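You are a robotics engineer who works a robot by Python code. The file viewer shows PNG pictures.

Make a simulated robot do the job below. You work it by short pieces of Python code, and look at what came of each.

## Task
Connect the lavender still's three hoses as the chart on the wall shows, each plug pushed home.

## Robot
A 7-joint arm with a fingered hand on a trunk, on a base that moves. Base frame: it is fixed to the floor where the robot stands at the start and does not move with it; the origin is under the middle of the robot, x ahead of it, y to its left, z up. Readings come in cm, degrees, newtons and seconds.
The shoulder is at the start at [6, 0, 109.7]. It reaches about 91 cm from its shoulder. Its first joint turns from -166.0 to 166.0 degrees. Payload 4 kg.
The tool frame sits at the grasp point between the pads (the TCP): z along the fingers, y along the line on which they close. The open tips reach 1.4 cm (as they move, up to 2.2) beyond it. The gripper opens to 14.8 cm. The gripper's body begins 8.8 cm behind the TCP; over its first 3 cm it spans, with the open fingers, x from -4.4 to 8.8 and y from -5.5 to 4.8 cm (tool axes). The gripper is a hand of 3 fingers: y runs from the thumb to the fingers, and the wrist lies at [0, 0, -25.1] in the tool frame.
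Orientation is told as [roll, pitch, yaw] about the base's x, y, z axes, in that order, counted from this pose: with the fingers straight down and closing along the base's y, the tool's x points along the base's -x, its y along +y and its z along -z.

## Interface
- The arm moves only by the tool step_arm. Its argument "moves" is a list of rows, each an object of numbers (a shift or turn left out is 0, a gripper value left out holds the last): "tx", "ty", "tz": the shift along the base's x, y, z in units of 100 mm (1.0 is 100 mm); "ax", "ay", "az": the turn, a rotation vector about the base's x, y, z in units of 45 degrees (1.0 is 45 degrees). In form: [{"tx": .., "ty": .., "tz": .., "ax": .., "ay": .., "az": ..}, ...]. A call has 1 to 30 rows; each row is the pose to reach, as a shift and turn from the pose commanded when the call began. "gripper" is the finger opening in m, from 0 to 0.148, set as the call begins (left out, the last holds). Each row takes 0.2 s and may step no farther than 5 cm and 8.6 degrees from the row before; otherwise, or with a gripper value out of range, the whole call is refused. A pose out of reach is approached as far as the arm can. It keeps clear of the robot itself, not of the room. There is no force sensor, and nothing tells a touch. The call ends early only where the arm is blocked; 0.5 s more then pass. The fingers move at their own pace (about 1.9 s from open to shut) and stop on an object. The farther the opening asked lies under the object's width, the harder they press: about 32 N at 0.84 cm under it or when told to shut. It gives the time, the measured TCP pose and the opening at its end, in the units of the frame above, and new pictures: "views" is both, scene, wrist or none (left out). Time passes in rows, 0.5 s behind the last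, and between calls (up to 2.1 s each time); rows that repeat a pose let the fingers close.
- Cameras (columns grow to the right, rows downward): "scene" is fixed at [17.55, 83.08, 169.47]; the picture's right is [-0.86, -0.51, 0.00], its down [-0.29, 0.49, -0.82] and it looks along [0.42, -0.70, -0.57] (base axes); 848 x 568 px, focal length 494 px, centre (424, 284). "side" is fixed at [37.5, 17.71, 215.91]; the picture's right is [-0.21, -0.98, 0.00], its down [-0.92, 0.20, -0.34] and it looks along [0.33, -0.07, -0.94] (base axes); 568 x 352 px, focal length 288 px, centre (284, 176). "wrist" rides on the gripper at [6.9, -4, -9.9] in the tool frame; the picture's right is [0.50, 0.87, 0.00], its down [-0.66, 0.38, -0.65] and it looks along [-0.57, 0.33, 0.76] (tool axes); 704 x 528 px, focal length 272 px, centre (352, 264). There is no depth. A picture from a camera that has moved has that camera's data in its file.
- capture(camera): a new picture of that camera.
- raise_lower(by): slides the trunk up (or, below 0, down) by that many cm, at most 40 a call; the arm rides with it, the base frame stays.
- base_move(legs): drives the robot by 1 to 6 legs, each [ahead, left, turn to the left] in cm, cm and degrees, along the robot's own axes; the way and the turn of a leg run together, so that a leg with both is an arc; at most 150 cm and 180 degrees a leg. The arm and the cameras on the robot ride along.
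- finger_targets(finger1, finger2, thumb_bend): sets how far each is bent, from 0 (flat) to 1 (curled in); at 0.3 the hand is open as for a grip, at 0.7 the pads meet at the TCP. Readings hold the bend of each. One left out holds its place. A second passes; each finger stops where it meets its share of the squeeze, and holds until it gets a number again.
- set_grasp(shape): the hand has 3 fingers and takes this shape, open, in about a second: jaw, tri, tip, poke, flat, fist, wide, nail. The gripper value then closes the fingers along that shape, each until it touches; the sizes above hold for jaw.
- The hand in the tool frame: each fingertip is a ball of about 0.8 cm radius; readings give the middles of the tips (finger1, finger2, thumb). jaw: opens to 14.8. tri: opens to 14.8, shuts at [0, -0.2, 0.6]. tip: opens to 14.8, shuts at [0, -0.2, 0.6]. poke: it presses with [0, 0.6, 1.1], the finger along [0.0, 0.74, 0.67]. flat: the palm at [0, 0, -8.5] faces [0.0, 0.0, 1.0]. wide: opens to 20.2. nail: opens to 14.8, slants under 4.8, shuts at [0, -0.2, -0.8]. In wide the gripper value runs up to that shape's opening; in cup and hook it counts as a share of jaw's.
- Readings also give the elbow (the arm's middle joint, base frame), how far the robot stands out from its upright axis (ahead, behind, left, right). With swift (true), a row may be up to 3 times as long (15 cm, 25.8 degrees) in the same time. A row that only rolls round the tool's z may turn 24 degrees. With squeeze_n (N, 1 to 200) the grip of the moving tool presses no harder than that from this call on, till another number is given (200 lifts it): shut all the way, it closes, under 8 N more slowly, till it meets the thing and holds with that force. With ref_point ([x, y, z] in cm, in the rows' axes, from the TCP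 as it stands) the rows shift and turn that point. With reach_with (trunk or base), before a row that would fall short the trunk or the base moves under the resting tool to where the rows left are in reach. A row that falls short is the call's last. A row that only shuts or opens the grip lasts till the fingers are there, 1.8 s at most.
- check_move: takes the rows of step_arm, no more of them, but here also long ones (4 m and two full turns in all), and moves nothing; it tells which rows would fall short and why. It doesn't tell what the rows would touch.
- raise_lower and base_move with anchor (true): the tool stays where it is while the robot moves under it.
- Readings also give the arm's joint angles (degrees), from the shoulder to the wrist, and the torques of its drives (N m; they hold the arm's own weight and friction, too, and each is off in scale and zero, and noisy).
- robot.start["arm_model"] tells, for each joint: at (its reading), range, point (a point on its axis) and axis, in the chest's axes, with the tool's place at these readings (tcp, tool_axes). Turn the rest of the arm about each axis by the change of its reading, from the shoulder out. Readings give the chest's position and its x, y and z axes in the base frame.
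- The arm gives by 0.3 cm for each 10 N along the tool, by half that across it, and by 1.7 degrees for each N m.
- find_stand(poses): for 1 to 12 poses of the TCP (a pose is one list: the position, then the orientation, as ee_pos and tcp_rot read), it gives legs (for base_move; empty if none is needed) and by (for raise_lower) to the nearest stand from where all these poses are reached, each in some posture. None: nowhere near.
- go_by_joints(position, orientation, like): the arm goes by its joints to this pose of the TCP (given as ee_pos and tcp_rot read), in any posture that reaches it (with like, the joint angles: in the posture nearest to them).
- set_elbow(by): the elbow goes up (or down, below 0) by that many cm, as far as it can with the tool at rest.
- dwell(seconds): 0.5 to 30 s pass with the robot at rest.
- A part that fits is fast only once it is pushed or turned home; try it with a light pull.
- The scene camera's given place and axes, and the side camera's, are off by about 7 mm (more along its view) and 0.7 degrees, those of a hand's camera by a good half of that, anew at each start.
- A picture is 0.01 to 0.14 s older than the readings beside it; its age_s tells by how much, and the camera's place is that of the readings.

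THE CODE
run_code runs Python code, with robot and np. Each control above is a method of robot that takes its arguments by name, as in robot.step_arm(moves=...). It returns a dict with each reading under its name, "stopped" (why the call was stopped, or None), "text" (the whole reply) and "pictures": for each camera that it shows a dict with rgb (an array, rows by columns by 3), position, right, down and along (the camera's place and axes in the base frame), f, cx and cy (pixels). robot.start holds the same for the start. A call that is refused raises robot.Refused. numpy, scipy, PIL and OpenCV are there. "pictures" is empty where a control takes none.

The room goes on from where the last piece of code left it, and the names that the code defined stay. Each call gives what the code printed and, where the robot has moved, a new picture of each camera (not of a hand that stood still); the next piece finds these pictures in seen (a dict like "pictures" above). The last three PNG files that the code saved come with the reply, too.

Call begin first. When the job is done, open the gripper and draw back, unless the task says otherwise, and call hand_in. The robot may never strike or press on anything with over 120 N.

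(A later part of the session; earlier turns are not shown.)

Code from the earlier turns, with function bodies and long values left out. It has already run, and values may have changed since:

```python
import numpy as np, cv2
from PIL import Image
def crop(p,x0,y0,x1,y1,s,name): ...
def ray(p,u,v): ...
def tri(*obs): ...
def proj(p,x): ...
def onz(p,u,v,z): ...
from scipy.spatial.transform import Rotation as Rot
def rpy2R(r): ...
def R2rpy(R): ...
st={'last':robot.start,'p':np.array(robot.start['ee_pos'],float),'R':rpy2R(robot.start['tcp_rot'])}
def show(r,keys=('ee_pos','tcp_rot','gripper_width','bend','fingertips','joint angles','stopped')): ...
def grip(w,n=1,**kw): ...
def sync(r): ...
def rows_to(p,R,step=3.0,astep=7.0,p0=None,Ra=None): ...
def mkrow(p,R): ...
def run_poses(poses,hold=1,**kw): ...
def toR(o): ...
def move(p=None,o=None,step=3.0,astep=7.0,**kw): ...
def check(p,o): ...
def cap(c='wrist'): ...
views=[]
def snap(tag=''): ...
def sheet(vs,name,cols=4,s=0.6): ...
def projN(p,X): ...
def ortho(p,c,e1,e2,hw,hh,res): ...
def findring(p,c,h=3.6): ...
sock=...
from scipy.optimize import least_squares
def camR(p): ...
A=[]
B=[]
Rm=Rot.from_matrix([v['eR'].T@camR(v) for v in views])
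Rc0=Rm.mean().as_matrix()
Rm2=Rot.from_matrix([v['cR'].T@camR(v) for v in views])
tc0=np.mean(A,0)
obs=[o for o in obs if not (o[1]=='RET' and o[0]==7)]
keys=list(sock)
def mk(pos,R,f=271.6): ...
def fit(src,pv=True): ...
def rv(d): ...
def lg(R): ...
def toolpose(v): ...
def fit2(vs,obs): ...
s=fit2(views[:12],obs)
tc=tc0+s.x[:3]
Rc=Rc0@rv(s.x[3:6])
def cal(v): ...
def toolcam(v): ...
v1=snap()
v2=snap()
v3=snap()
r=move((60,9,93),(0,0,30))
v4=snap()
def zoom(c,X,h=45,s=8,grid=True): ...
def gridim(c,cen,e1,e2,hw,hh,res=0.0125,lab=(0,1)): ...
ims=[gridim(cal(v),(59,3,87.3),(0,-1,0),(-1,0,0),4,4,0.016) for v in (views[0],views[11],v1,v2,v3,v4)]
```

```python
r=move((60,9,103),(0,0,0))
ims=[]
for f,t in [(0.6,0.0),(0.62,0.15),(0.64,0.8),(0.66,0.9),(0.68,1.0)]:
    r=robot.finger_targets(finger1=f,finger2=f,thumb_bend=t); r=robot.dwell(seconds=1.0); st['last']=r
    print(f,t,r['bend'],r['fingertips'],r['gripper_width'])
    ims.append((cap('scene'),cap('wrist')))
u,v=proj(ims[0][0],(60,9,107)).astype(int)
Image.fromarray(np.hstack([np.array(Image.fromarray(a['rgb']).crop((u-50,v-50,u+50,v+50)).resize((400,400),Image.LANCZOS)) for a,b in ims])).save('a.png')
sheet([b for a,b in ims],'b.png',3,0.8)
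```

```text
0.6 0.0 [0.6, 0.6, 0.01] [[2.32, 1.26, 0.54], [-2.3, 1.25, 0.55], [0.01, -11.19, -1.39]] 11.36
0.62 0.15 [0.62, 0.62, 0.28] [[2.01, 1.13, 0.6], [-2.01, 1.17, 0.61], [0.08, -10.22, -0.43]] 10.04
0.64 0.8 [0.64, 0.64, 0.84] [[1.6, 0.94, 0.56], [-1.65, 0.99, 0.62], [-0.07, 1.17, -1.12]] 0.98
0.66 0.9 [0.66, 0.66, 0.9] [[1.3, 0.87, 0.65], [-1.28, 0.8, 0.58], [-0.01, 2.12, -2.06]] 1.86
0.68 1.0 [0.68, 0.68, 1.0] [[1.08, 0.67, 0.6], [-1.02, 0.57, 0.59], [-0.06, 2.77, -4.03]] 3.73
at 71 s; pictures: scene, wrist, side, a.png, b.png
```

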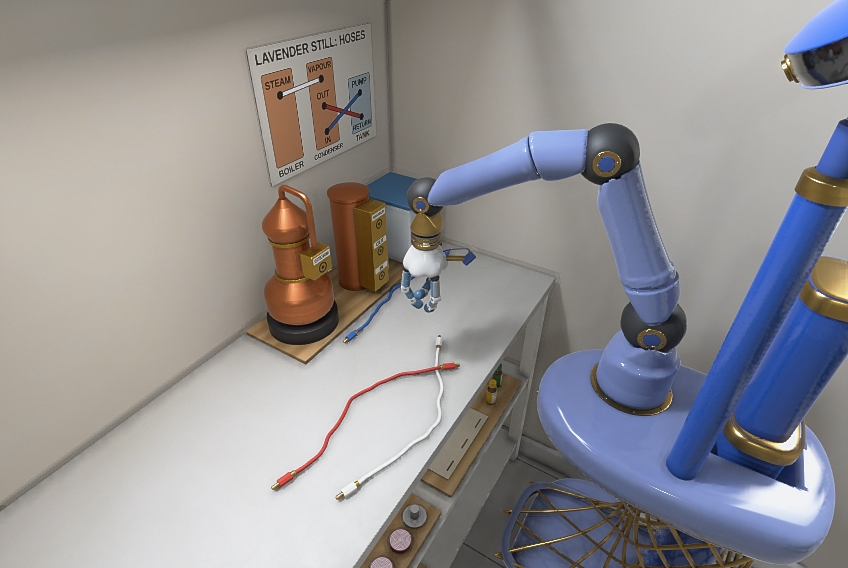

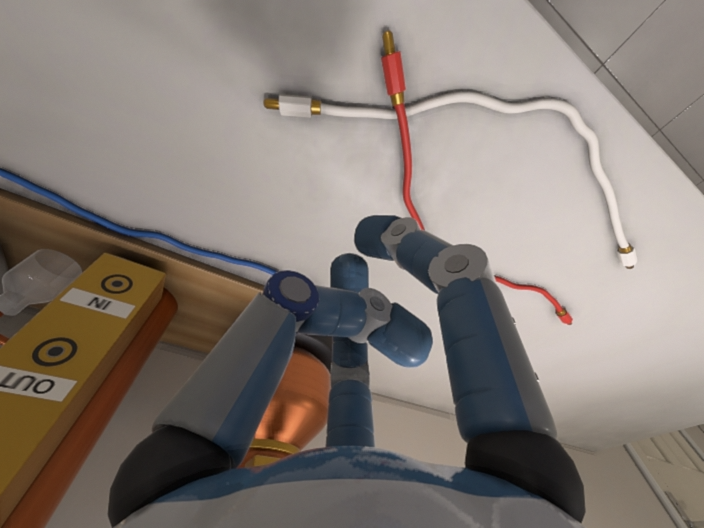

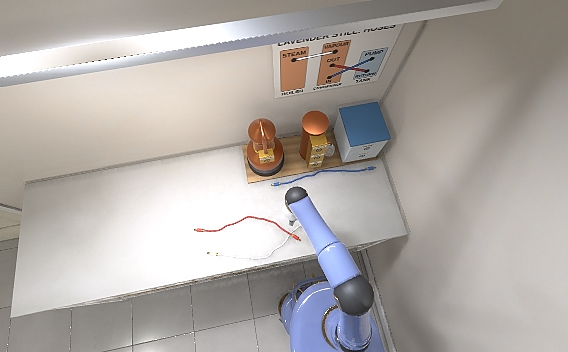

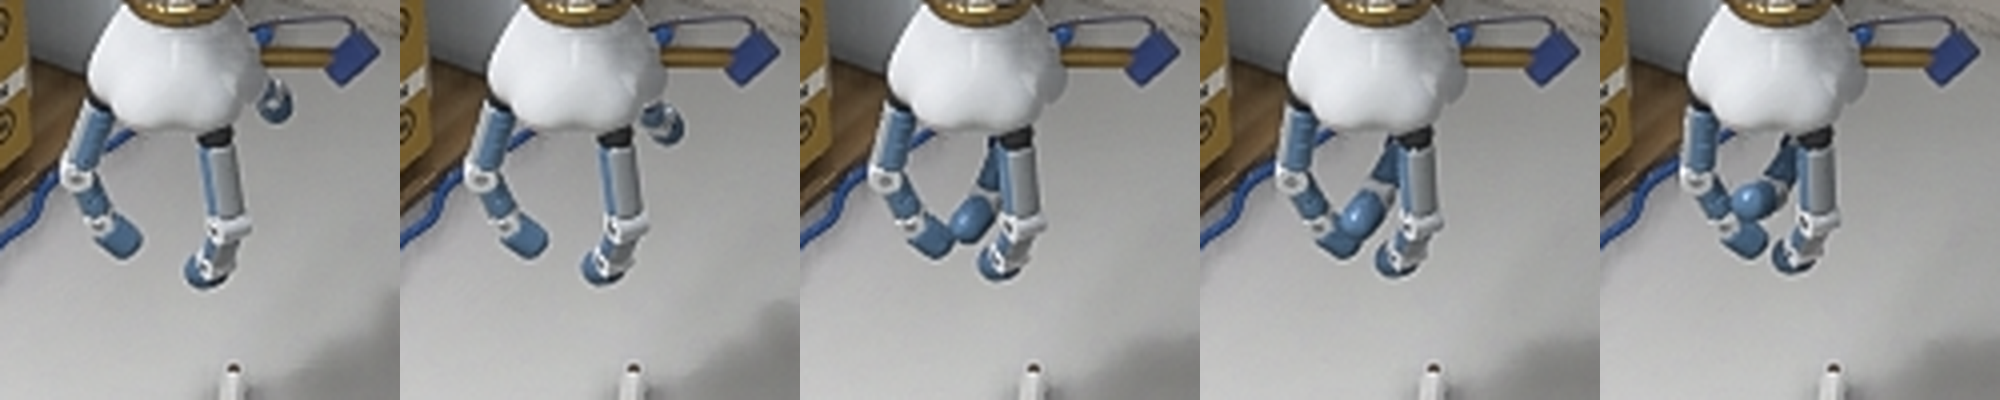

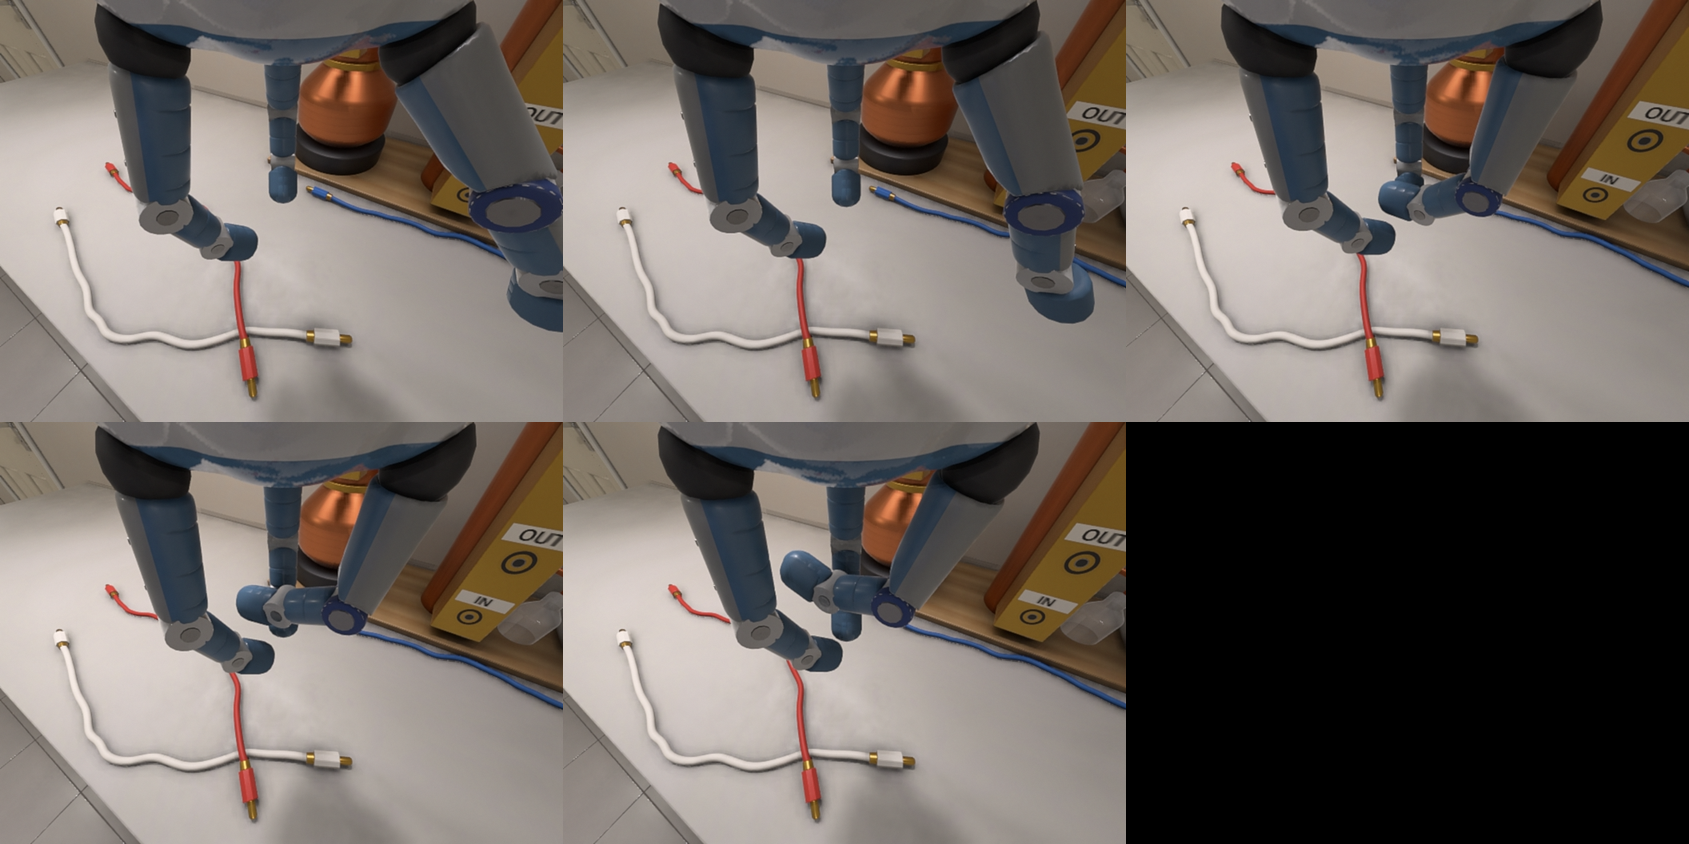

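```python
def frame(ax):
    ax=np.array(ax,float)/np.linalg.norm(ax); l=np.cross([0,0,1.],ax); l/=np.linalg.norm(l); return ax,l,np.cross(ax,l)
def hd(psi,el=0): 
    psi,el=np.radians([psi,el]); return np.array([np.cos(el)*np.cos(psi),np.cos(el)*np.sin(psi),np.sin(el)])
DIM=dict(nl=1.4,nr=0.36,tl=0.3,bl=2.5,br=0.76,cl=0.8,cr=0.5,n=8)
def parts(F,ax,dim=None,roll=0,l=None):
    # F: centre of the body's front face
    d=dim or DIM
    if l is None: a,l,u=frame(ax)
    else: a=ax/np.linalg.norm(ax); l=l-a*(l@a); l=l/np.linalg.norm(l); u=np.cross(a,l)
    def ring(s,r,n=16,ph=0):
        t=np.arange(n)*2*np.pi/n+ph; return F+s*a+r*(np.cos(t)[:,None]*l+np.sin(t)[:,None]*u)
    n=d['n'];ph=np.radians(roll)+(np.pi/n if n==8 else 0)
    nose=np.vstack([ring(0,d['nr']),ring(d['nl']-d['tl'],d['nr']),ring(d['nl'],d['nr']*0.5)])
    body=np.vstack([ring(0,d['br'],n,ph),ring(-d['bl'],d['br'],n,ph)])
    col=np.vstack([ring(-d['bl'],d['cr']),ring(-d['bl']-d['cl'],d['cr'])])
    hose=np.vstack([ring(-d['bl']-d['cl'],0.39),ring(-d['bl']-d['cl']-1.0,0.39)])
    return [nose,body,col,hose]
def render(c,roi,F,ax,dim=None,roll=0,l=None,U=5):
    d=dim or DIM;x0,y0,x1,y1=roi
    ps=parts(F,ax,d,roll,l); sc=(c['position']-F)@ax
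    iv=[(0,d['nl']),(-d['bl'],0),(-d['bl']-d['cl'],-d['bl']),(-d['bl']-d['cl']-1,-d['bl']-d['cl'])]
    order=np.argsort([-max(0,a-sc,sc-b) for a,b in iv])
    im=np.zeros(((y1-y0)*U,(x1-x0)*U,3),np.uint8)
    for k in order:
        uv=(projN(c,ps[k])-[x0,y0])*U-0.5
        h=cv2.convexHull((uv*16).round().astype(np.int32))
        cv2.fillConvexPoly(im,h,[(255,0,0),(0,255,0),(255,0,0),(0,0,255)][k],cv2.LINE_8,4)
    im=cv2.resize(im.astype(np.float32)/255,(x1-x0,y1-y0),interpolation=cv2.INTER_AREA)
    return cv2.GaussianBlur(im,(0,0),0.9)
def masks(rgb,col):
    f=rgb.astype(np.float32);R,G,B=f[...,0],f[...,1],f[...,2];M=f.max(-1)+8
    brass=np.clip(((G-B)/M-0.10)/0.32,0,1)*np.clip((G/(R+1)-0.42)/0.12,0,1)
    if col=='red': body=np.clip(((R-G)/M-0.12)/0.35,0,1)*(1-brass)
    elif col=='blue': body=np.clip(((B-R)/M-0.0)/0.55,0,1)
    else: body=None
    return brass,body
def roi_of(c,F,ax,m=8):
    uv=projN(c,np.vstack(parts(F,ax)));a=np.floor(uv.min(0)-m).astype(int);b=np.ceil(uv.max(0)+m).astype(int)
    return max(a[0],0),max(a[1],0),min(b[0],c['rgb'].shape[1]),min(b[1],c['rgb'].shape[0])
def overlay(c,F,ax,roll=0,l=None,S=500,m=12,dim=None):
    x0,y0,x1,y1=roi_of(c,F,ax,m);h=max(x1-x0,y1-y0);s=S/h
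    im=np.array(Image.fromarray(c['rgb']).crop((x0,y0,x0+h,y0+h)).resize((S,S),Image.BICUBIC))
    for p in parts(F,ax,dim,roll,l)[:3]:
        uv=(projN(c,p)-[x0,y0])*s-0.5; cv2.polylines(im,[cv2.convexHull(uv.round().astype(np.int32))],True,(0,255,0),1)
    return im
def numfit(f,x0,eps,it=12):
    x=np.array(x0,float);eps=np.array(eps,float);r=f(x);lam=1e-3
    for _ in range(it):
        J=np.stack([(f(x+np.eye(len(x))[i]*eps[i])-f(x-np.eye(len(x))[i]*eps[i]))/2 for i in range(len(x))],1)
        H=J.T@J;ok=False
        for _ in range(6):
            dx=-np.linalg.solve(H+lam*np.diag(np.diag(H)+1e-9),J.T@r);rn=f(x+dx*eps)
            if rn@rn<r@r: x=x+dx*eps;r=rn;lam/=3;ok=True;break
            lam*=8
        if not ok: break
    return x,float(r@r),np.sqrt(np.diag(np.linalg.inv(H+1e-9*np.eye(len(x)))))*eps
def fitplug(cs,F,psi,col,el=0,free=('F','psi','el'),dims=(),zfix=None,m=10):
    F=np.array(F,float);rois=[roi_of(c,F,hd(psi,el),m) for c in cs]
    Ms=[[None if q is None else cv2.GaussianBlur(q,(0,0),0.6) for q in masks(c['rgb'][r[1]:r[3],r[0]:r[2]],col)] for c,r in zip(cs,rois)]
    def f(x):
        d=dict(DIM);d.update(dict(zip(dims,x[5:])));out=[]
        for c,r,(b,bd) in zip(cs,rois,Ms):
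            im=render(c,r,x[:3],hd(x[3],x[4]),d)
            out.append((im[...,0]-b).ravel())
            if bd is not None: out.append((im[...,1]+im[...,2]-bd).ravel()*0.7)
        if zfix is not None: out.append([(x[2]-zfix)*100,x[4]*2])
        return np.concatenate(out)
    return numfit(f,np.r_[F,psi,el,[DIM[k] for k in dims]],[.04]*3+[1,1.5]+[.04]*len(dims))
cs=[cal(v) for v in (views[0],views[11],v1,v2,v3,v4)]
x,e,sd=fitplug(cs,(59.8,2.0,86.7),-65,'white',dims=('nl','nr','bl','cl','cr'));print(x,e,sd)
d=dict(DIM);d.update(dict(zip(('nl','nr','bl','cl','cr'),x[5:])))
ims=[overlay(c,x[:3],hd(x[3],x[4]),dim=d) for c in cs]
Image.fromarray(np.vstack([np.hstack(ims[:3]),np.hstack(ims[3:])])).save('a.png')
cs=[cal(v) for v in (views[0],views[11],v1,v3,v4)]
ims=[gridim(c,(53,9,87),(0,-1,0),(-1,0,0),4,4,0.016) for c in cs]
Image.fromarray(np.vstack([np.hstack(ims[:3]),np.hstack(ims[2:])])).save('b.png')
```

```text
[ 59.94   2.13  86.52 -64.67   0.69   1.33   0.37   2.74   0.69   0.5 ] 147.41061401367188 [0.01 0.02 0.05 0.37 1.26 0.03 0.01 0.02 0.02 0.01]
at 71 s; pictures: a.png, b.png
```

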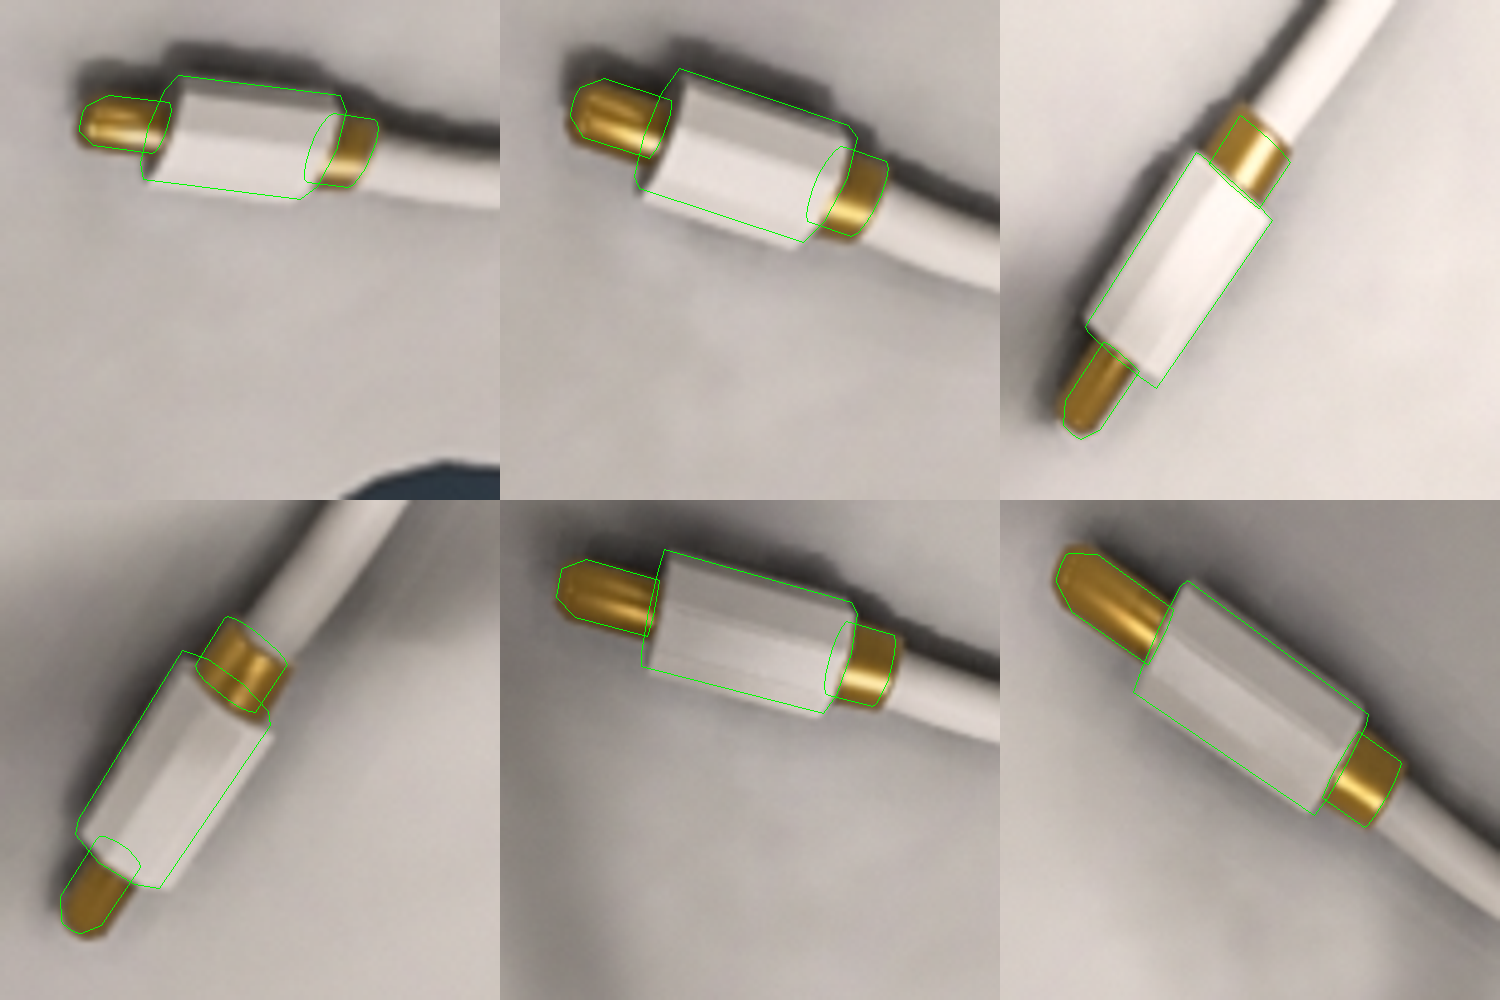

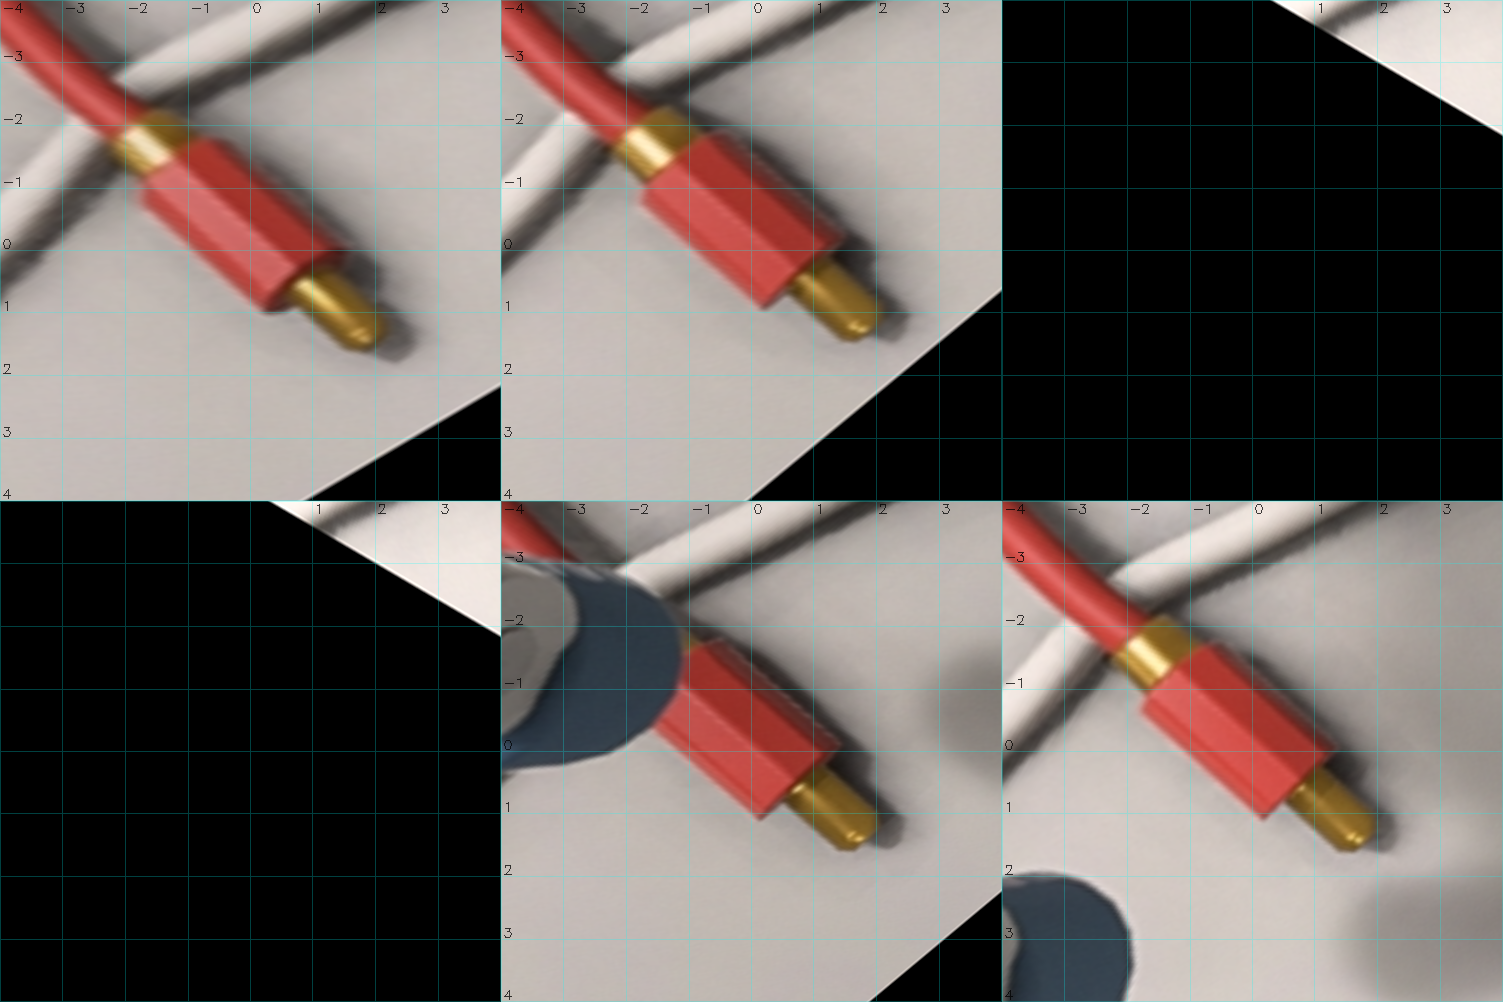

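```python
cs=[cal(v) for v in (views[0],views[11],v4)]
DIM.update(nl=1.35,nr=0.37,bl=2.65,cl=0.75,cr=0.52)
dm=('nl','nr','bl','br','cl','cr')
x,e,sd=fitplug(cs,(52.5,8.3,86.7),-132,'red',dims=dm);print(x,e,sd)
def sq(c,X,h,S=750):
    u,v=proj(c,X); x0,y0=int(u-h),int(v-h)
    return np.array(Image.fromarray(c['rgb']).crop((x0,y0,x0+2*h,y0+2*h)).resize((S,S),Image.LANCZOS))
def enh(im,lo=2,hi=99):
    g=im.astype(float);a,b=np.percentile(g,[lo,hi]);return np.clip((g-a)/(b-a)*255,0,255).astype(np.uint8)
Image.fromarray(np.hstack([enh(sq(cal(v4),(59.3,3.3,86.5),45),15),sq(cal(views[0]),(53.3,9.3,86.7),45)])).save('a.png')
def topmap(c,cen=(66,-8),hw=36,hh=22,res=0.05,z=86.3):
    im=ortho(c,(cen[0],cen[1],z),(0,-1,0),(-1,0,0),hw,hh,res).copy();ov=im.copy()
    for y in range(-50,90,5):
        X=int(round((cen[1]-y+hw)/res));cv2.line(ov,(X,0),(X,im.shape[0]),(0,200,255),1);cv2.putText(im,str(y),(X+2,14),0,0.5,(0,0,0),2);cv2.putText(im,str(y),(X+2,14),0,0.5,(255,255,0),1)
    for x in range(30,110,5):
        Y=int(round((cen[0]-x+hh)/res));cv2.line(ov,(0,Y),(im.shape[1],Y),(0,200,255),1);cv2.putText(im,str(x),(2,Y-2),0,0.5,(0,0,0),2);cv2.putText(im,str(x),(2,Y-2),0,0.5,(255,255,0),1)
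    return cv2.addWeighted(im,0.75,ov,0.25,0)
Image.fromarray(np.vstack([topmap(cal(views[i]),(78,-10),35,10) for i in (0,8,7)])).save('b.png')
```

```text
[  52.47    8.43   86.46 -136.24  -11.98    1.42    0.36    2.65    0.78
    0.75    0.48] 289.01593017578125 [0.02 0.04 0.07 0.7  1.44 0.03 0.01 0.02 0.01 0.03 0.02]
at 71 s; pictures: a.png, b.png
```

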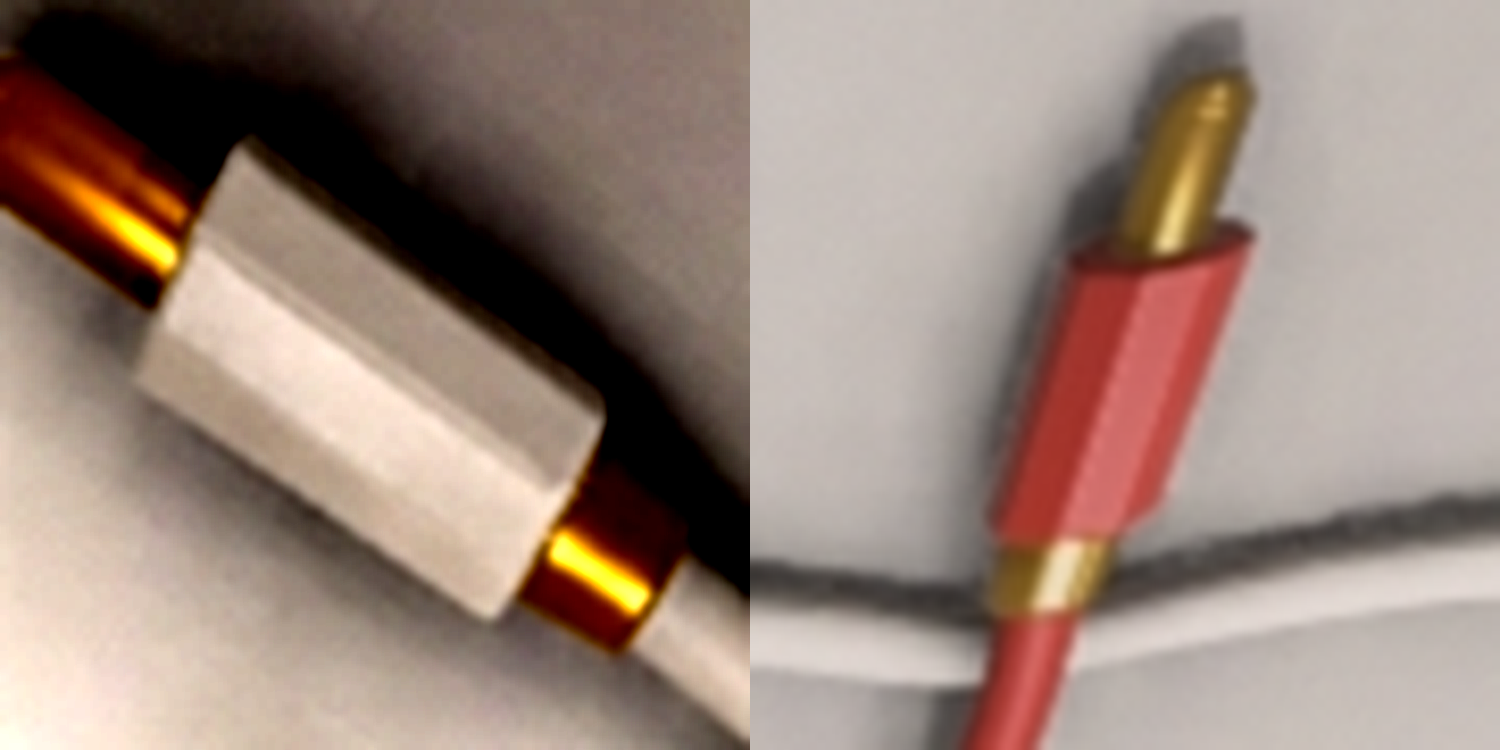

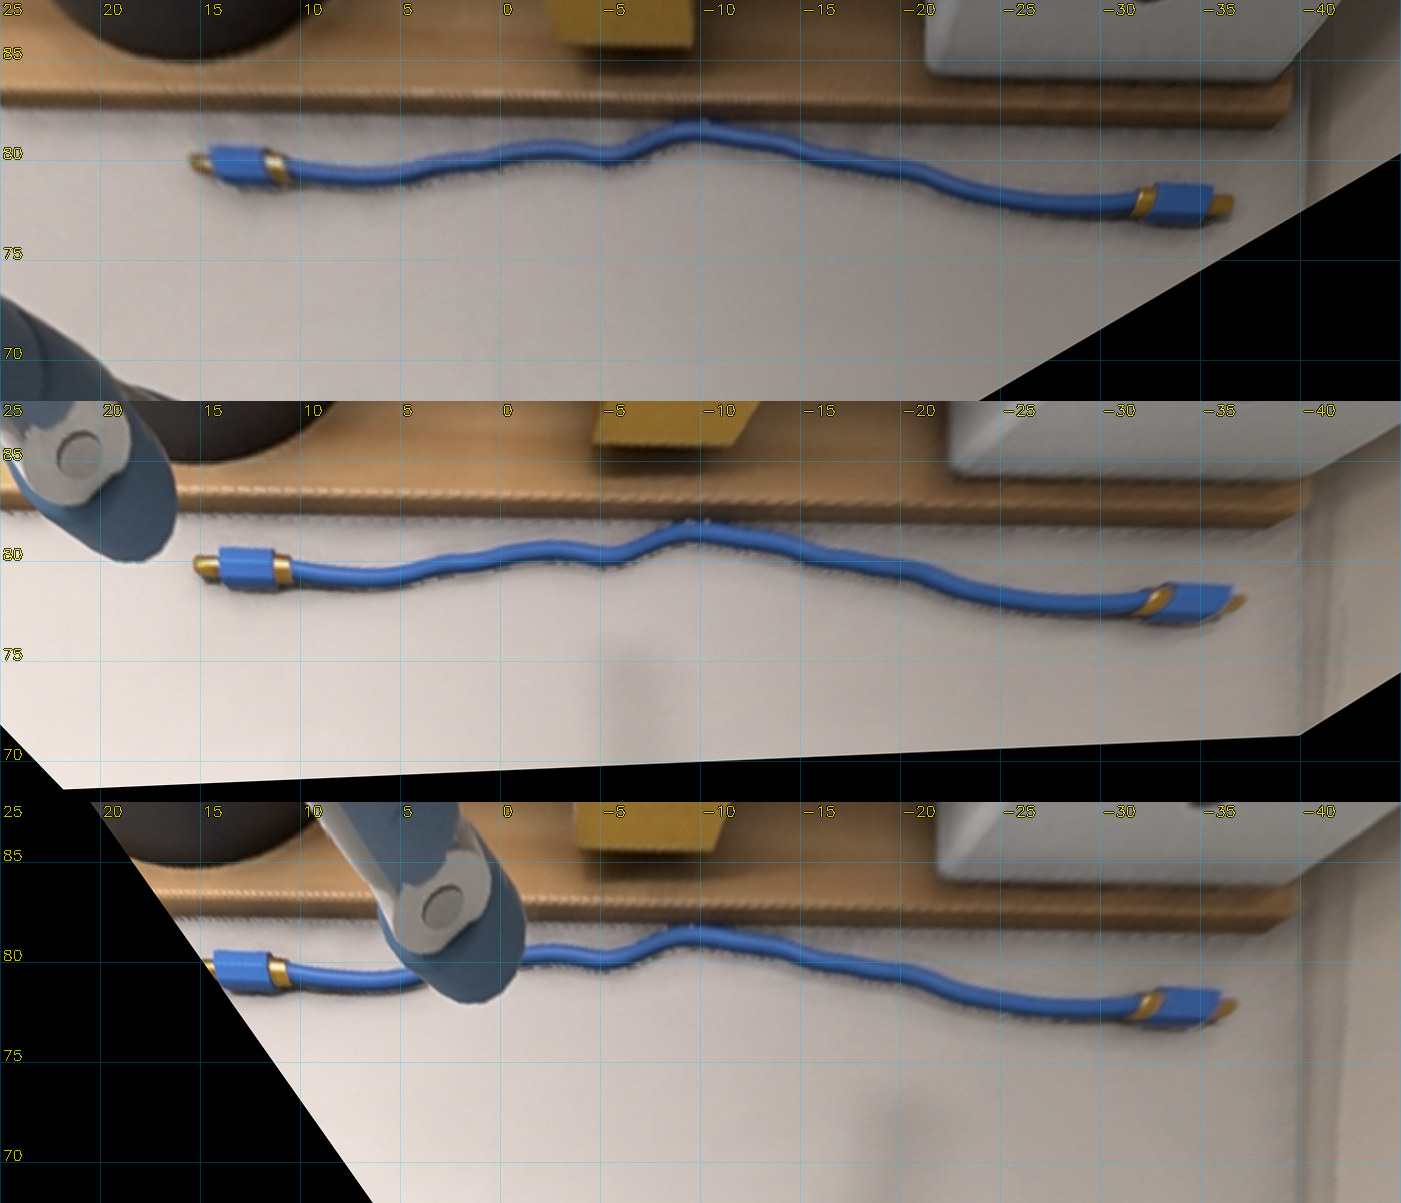

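```python
DIM.update(nl=1.4,nr=0.36,bl=2.65,br=0.77,cl=0.75,cr=0.49)
AM=robot.start['arm_model']
def fk(q,r=None):
    r=r or st['last'];R=np.eye(3);t=np.zeros(3);P=[];Ax=[]
    for i in range(7):
        p=R@np.array(AM['point'][i])+t;a=R@np.array(AM['axis'][i]);a/=np.linalg.norm(a);P.append(p);Ax.append(a)
        Q=Rot.from_rotvec(a*np.radians(q[i]-AM['at'][i])).as_matrix();R=Q@R;t=Q@(t-p)+p
    tcp=R@np.array(AM['tcp'])+t;C=np.array(r['chest position']);CA=np.array(r['chest axes']).T
    return C+CA@tcp,[C+CA@p for p in P],[CA@a for a in Ax],CA@R@np.array(AM['tool_axes']).T
def force(r,r0):
    tcp,P,Ax,_=fk(r['joint angles'],r);J=np.array([np.cross(a,(tcp-p)/100) for a,p in zip(Ax,P)])
    dt=np.array(r['joint torques'])-np.array(r0['joint torques'])
    return np.linalg.lstsq(J,dt,rcond=None)[0]   # force that the robot exerts
print(fk(st['last']['joint angles'])[0],st['last']['ee_pos'])
r=robot.finger_targets(finger1=0.64,finger2=0.64,thumb_bend=1.0)
r=move((70,-4,95),(0,0,0)); r=move((70,-4,88.2),(0,0,0),step=2); r0=move((70,-4,88.0))
for z in np.arange(87.8,86.5,-0.15):
    r=move((70,-4,z)); F=force(r,r0); print(round(z,2),r['ee_pos'],F,r['fingertips'][:2])
    if F[2]<-6: break
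r=move((70,-4,92))
```

```text
[ 60.15   9.18 102.95] [60.0, 8.99, 102.96]
87.8 [70.16, -3.88, 87.75] [ 0.08 -0.15 -0.01] [[1.57, 1.07, 0.56], [-1.58, 1.05, 0.57]]
87.65 [70.12, -3.94, 87.48] [ 1.08 -0.04 -1.49] [[1.57, 1.07, 0.56], [-1.58, 1.05, 0.57]]
87.5 [70.19, -3.93, 87.53] [ 1.05 -0.18 -2.58] [[1.57, 1.07, 0.56], [-1.58, 1.05, 0.57]]
87.35 [70.2, -3.89, 87.49] [ 0.3  -0.54 -5.1 ] [[1.75, 0.87, 0.64], [-1.58, 0.88, 0.6]]
87.2 [70.06, -3.91, 87.57] [ 2.93 -0.48 -9.06] [[1.54, 0.93, 0.5], [-1.72, 1.0, 0.54]]
at 80 s; pictures: scene, wrist, side
```

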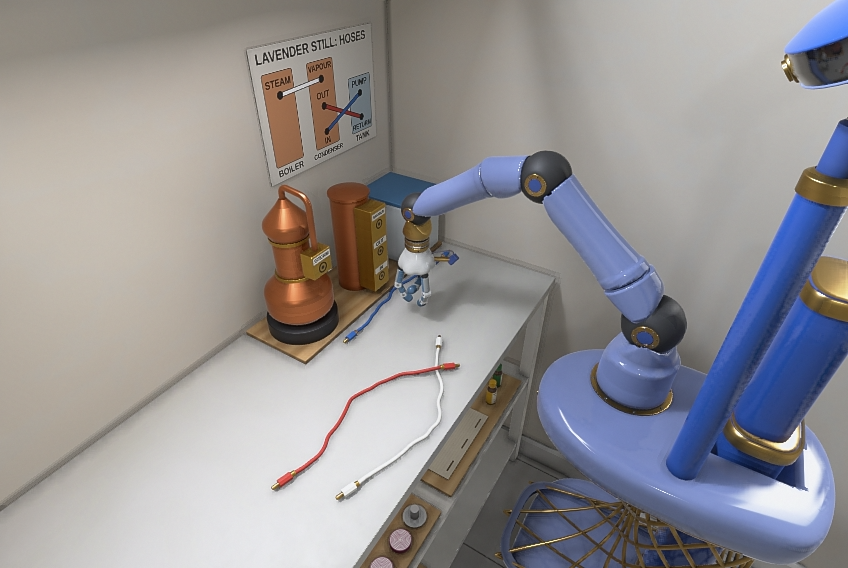

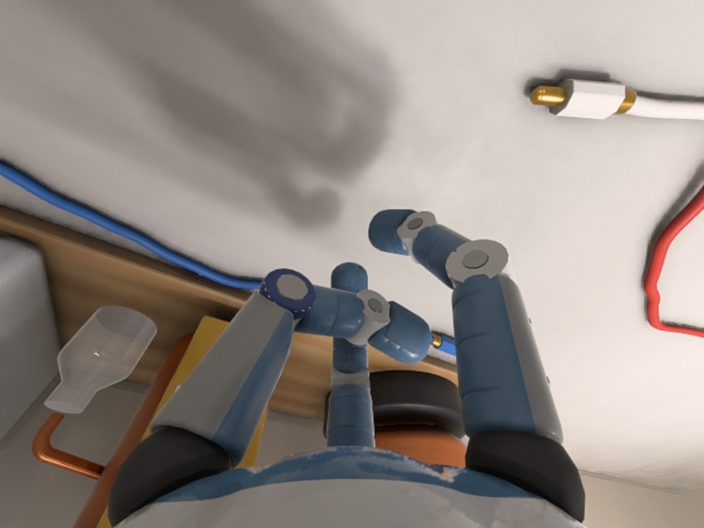

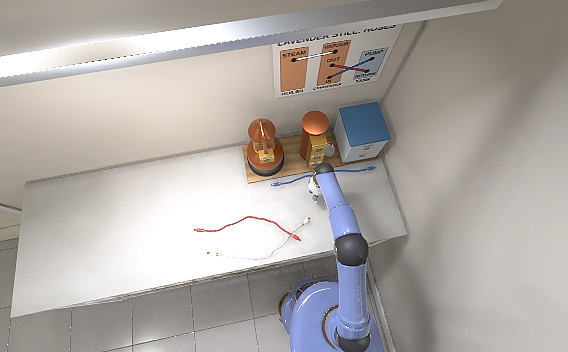

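```python
v=snap();c=toolcam(v)
def tipsov(v,tips,x0=290,y0=170,h=160,S=900):
    c=toolcam(v);s=S/h
    im=np.array(Image.fromarray(v['rgb']).crop((x0,y0,x0+h,y0+h)).resize((S,S),Image.BICUBIC))
    for t in tips:
        t=np.array(t);d=(t-tc)/np.linalg.norm(t-tc);a,l,u=frame(d);ph=np.linspace(0,2*np.pi,40)
        uv=(projN(c,t+0.8*(np.cos(ph)[:,None]*l+np.sin(ph)[:,None]*u))-[x0,y0])*s
        cv2.polylines(im,[uv.round().astype(np.int32)],True,(0,255,0),1)
    return im
Image.fromarray(np.hstack([tipsov(v,[[1.62,0.97,0.58],[-1.62,0.97,0.58]]),tipsov(im_jaw[1],[[1.78,1.02,0.6],[-1.78,1.02,0.6],[0,-2.03,0.6]],270,170)])).save('a.png')
```

```text
at 80 s; pictures: a.png
```

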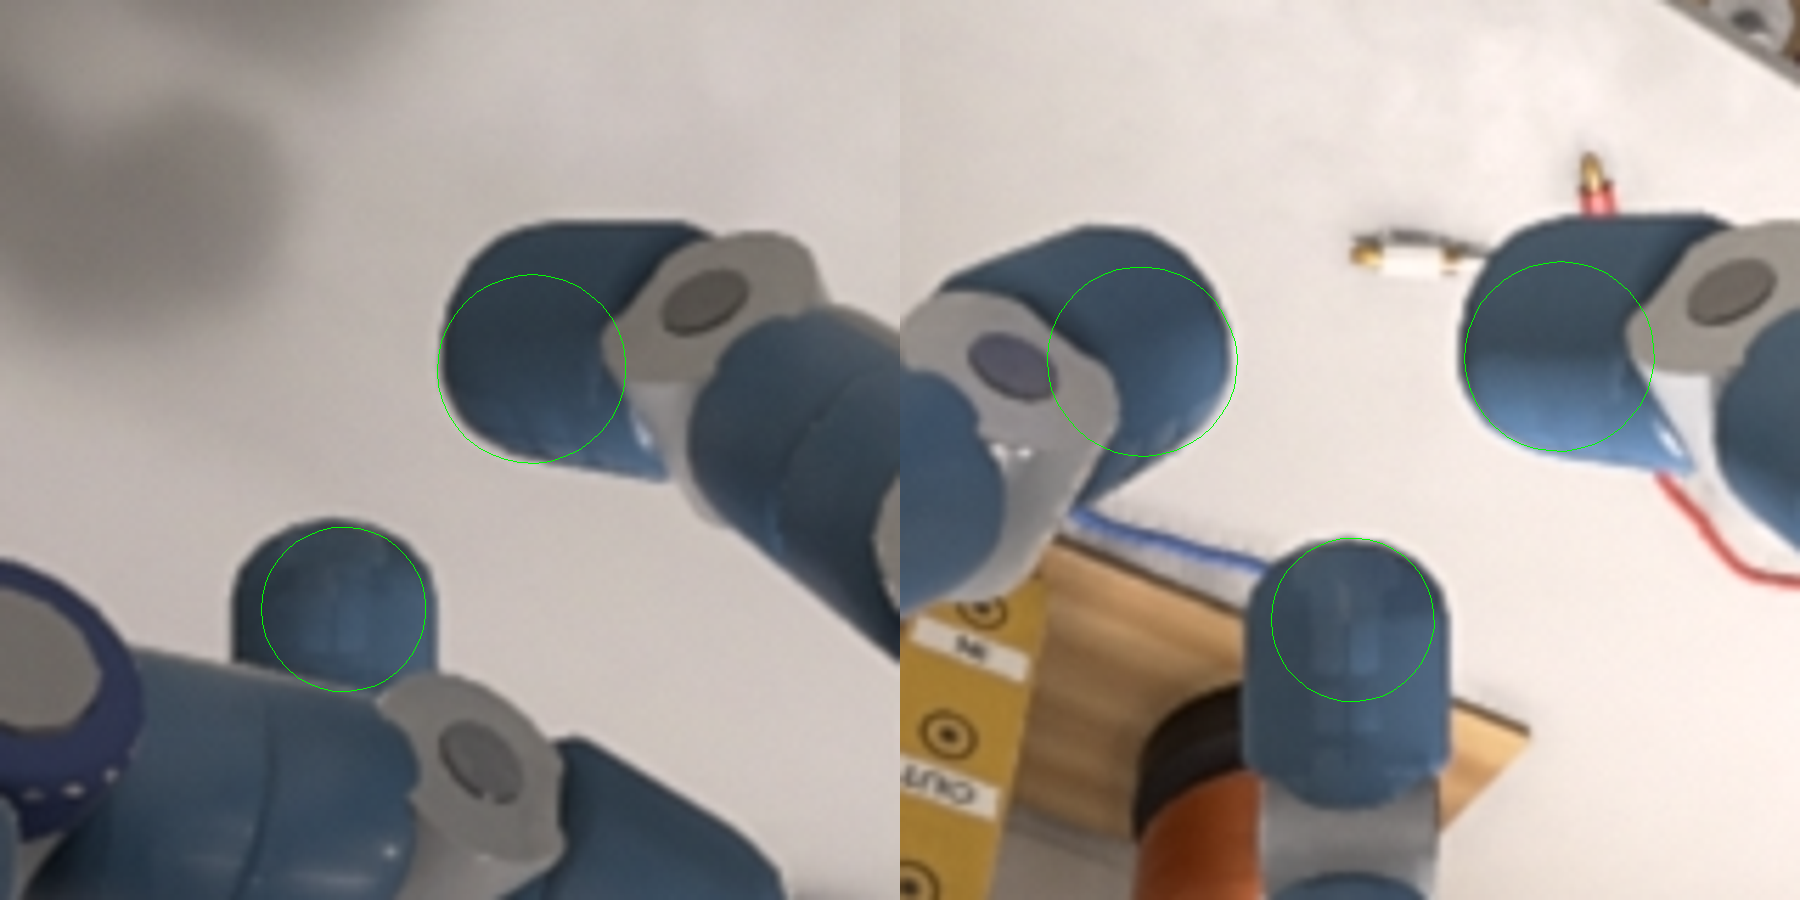

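```python
r=robot.finger_targets(finger1=0.65,finger2=0.65,thumb_bend=1.0)
r=move((76,3.8,92),(0,-5,0)); r=move((79.15,3.8,90),(0,-3,0),step=1.5); show(r); v=snap()
c=cal(v)
Image.fromarray(topmap(c,(78,4),12,8,0.02,86.2)).save('a.png')
```

```text
ee_pos: [79.27, 3.59, 89.85] | tcp_rot: [0.1, -2.9, 0.1] | gripper_width: 3.6 | bend: [0.65, 0.65, 1.0] | fingertips: [[1.5, 0.88, 0.61], [-1.53, 0.89, 0.57], [0.1, 2.95, -3.83]] | joint angles: [-3.8, 59.2, -0.4, 53.1, 0.3, 64.9, -86.8] | stopped: None
at 84 s; pictures: scene, wrist, side, a.png
```

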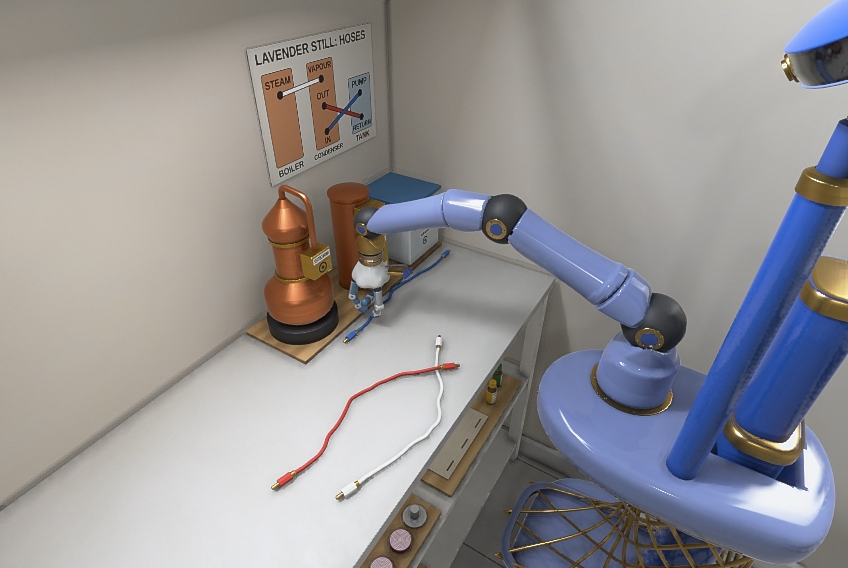

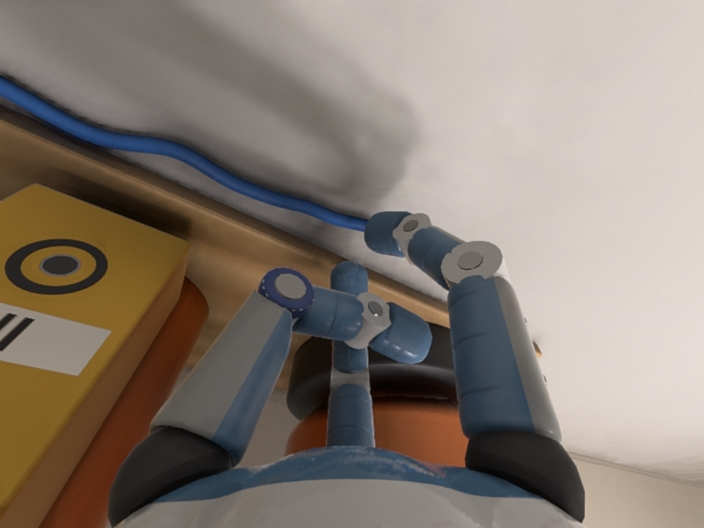

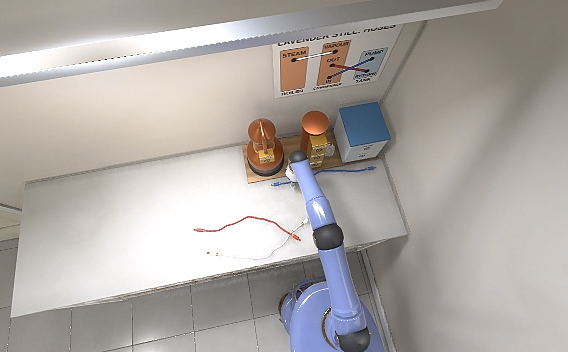

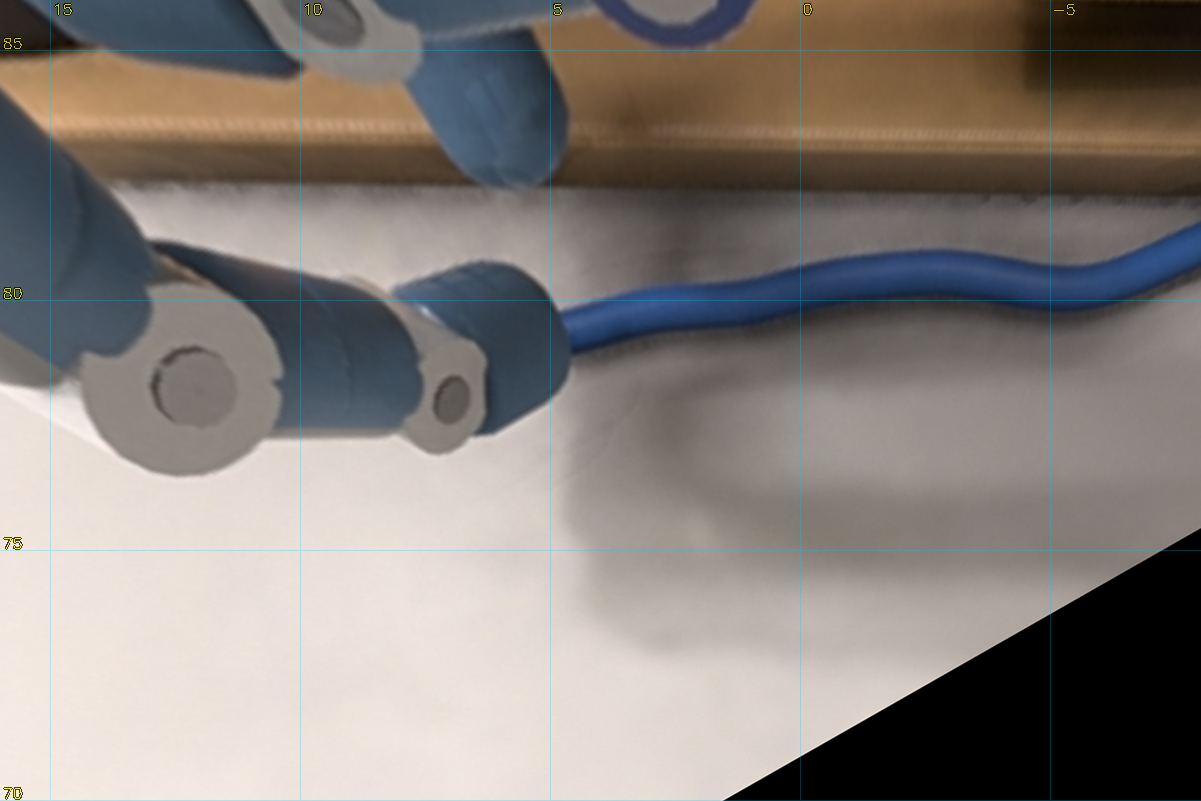

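```python
r0=move((79.15,3.9,88.9),(0,-2,0),step=1)
for z in (88.4,88.0,87.8,87.7):
    r=move((79.15,3.9,z)); F=force(r,r0); print(z,r['ee_pos'],F)
    if np.linalg.norm(F)>5: break
r=robot.step_arm(moves=[{'tx':0}],squeeze_n=12)
r=robot.finger_targets(finger1=0.70,finger2=0.70); st['last']=r; show(r); print(force(r,r0))
va=snap()
r=move(st['p']+[-0.5,0,0.5],step=0.5); r=move((71,4.5,88.3),step=1.0); show(r)
Image.fromarray(va['rgb']).rotate(180).resize((1408,1056),Image.LANCZOS).save('a.png')
```

```text
88.4 [79.32, 3.92, 88.32] [ 0.53 -0.22 -0.46]
88.0 [79.21, 3.97, 87.85] [ 0.82  0.14 -1.36]
87.8 [79.33, 4.02, 87.75] [ 0.1   0.11 -0.59]
87.7 [79.42, 3.98, 87.54] [ 0.44  0.3  -0.79]
ee_pos: [79.41, 4.01, 87.58] | tcp_rot: [0.1, -1.8, 0.1] | gripper_width: 3.73 | bend: [0.69, 0.68, 1.0] | fingertips: [[0.87, 0.37, 0.64], [-1.02, 0.46, 0.72], [-0.03, 2.76, -3.94]] | joint angles: [-3.9, 62.3, -0.2, 50.9, 0.2, 65.0, -86.6] | stopped: None
[ 1.01 -0.62 -2.49]
ee_pos: [71.16, 4.32, 88.47] | tcp_rot: [0.1, -1.9, 0.1] | gripper_width: 3.92 | bend: [0.68, 0.68, 1.0] | fingertips: [[0.89, 0.51, 0.72], [-1.02, 0.46, 0.72], [0.01, 2.7, -4.2]] | joint angles: [-4.6, 45.9, 0.2, 82.1, -0.3, 50.1, -85.3] | stopped: None
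at 92 s; pictures: scene, wrist, side, a.png
```

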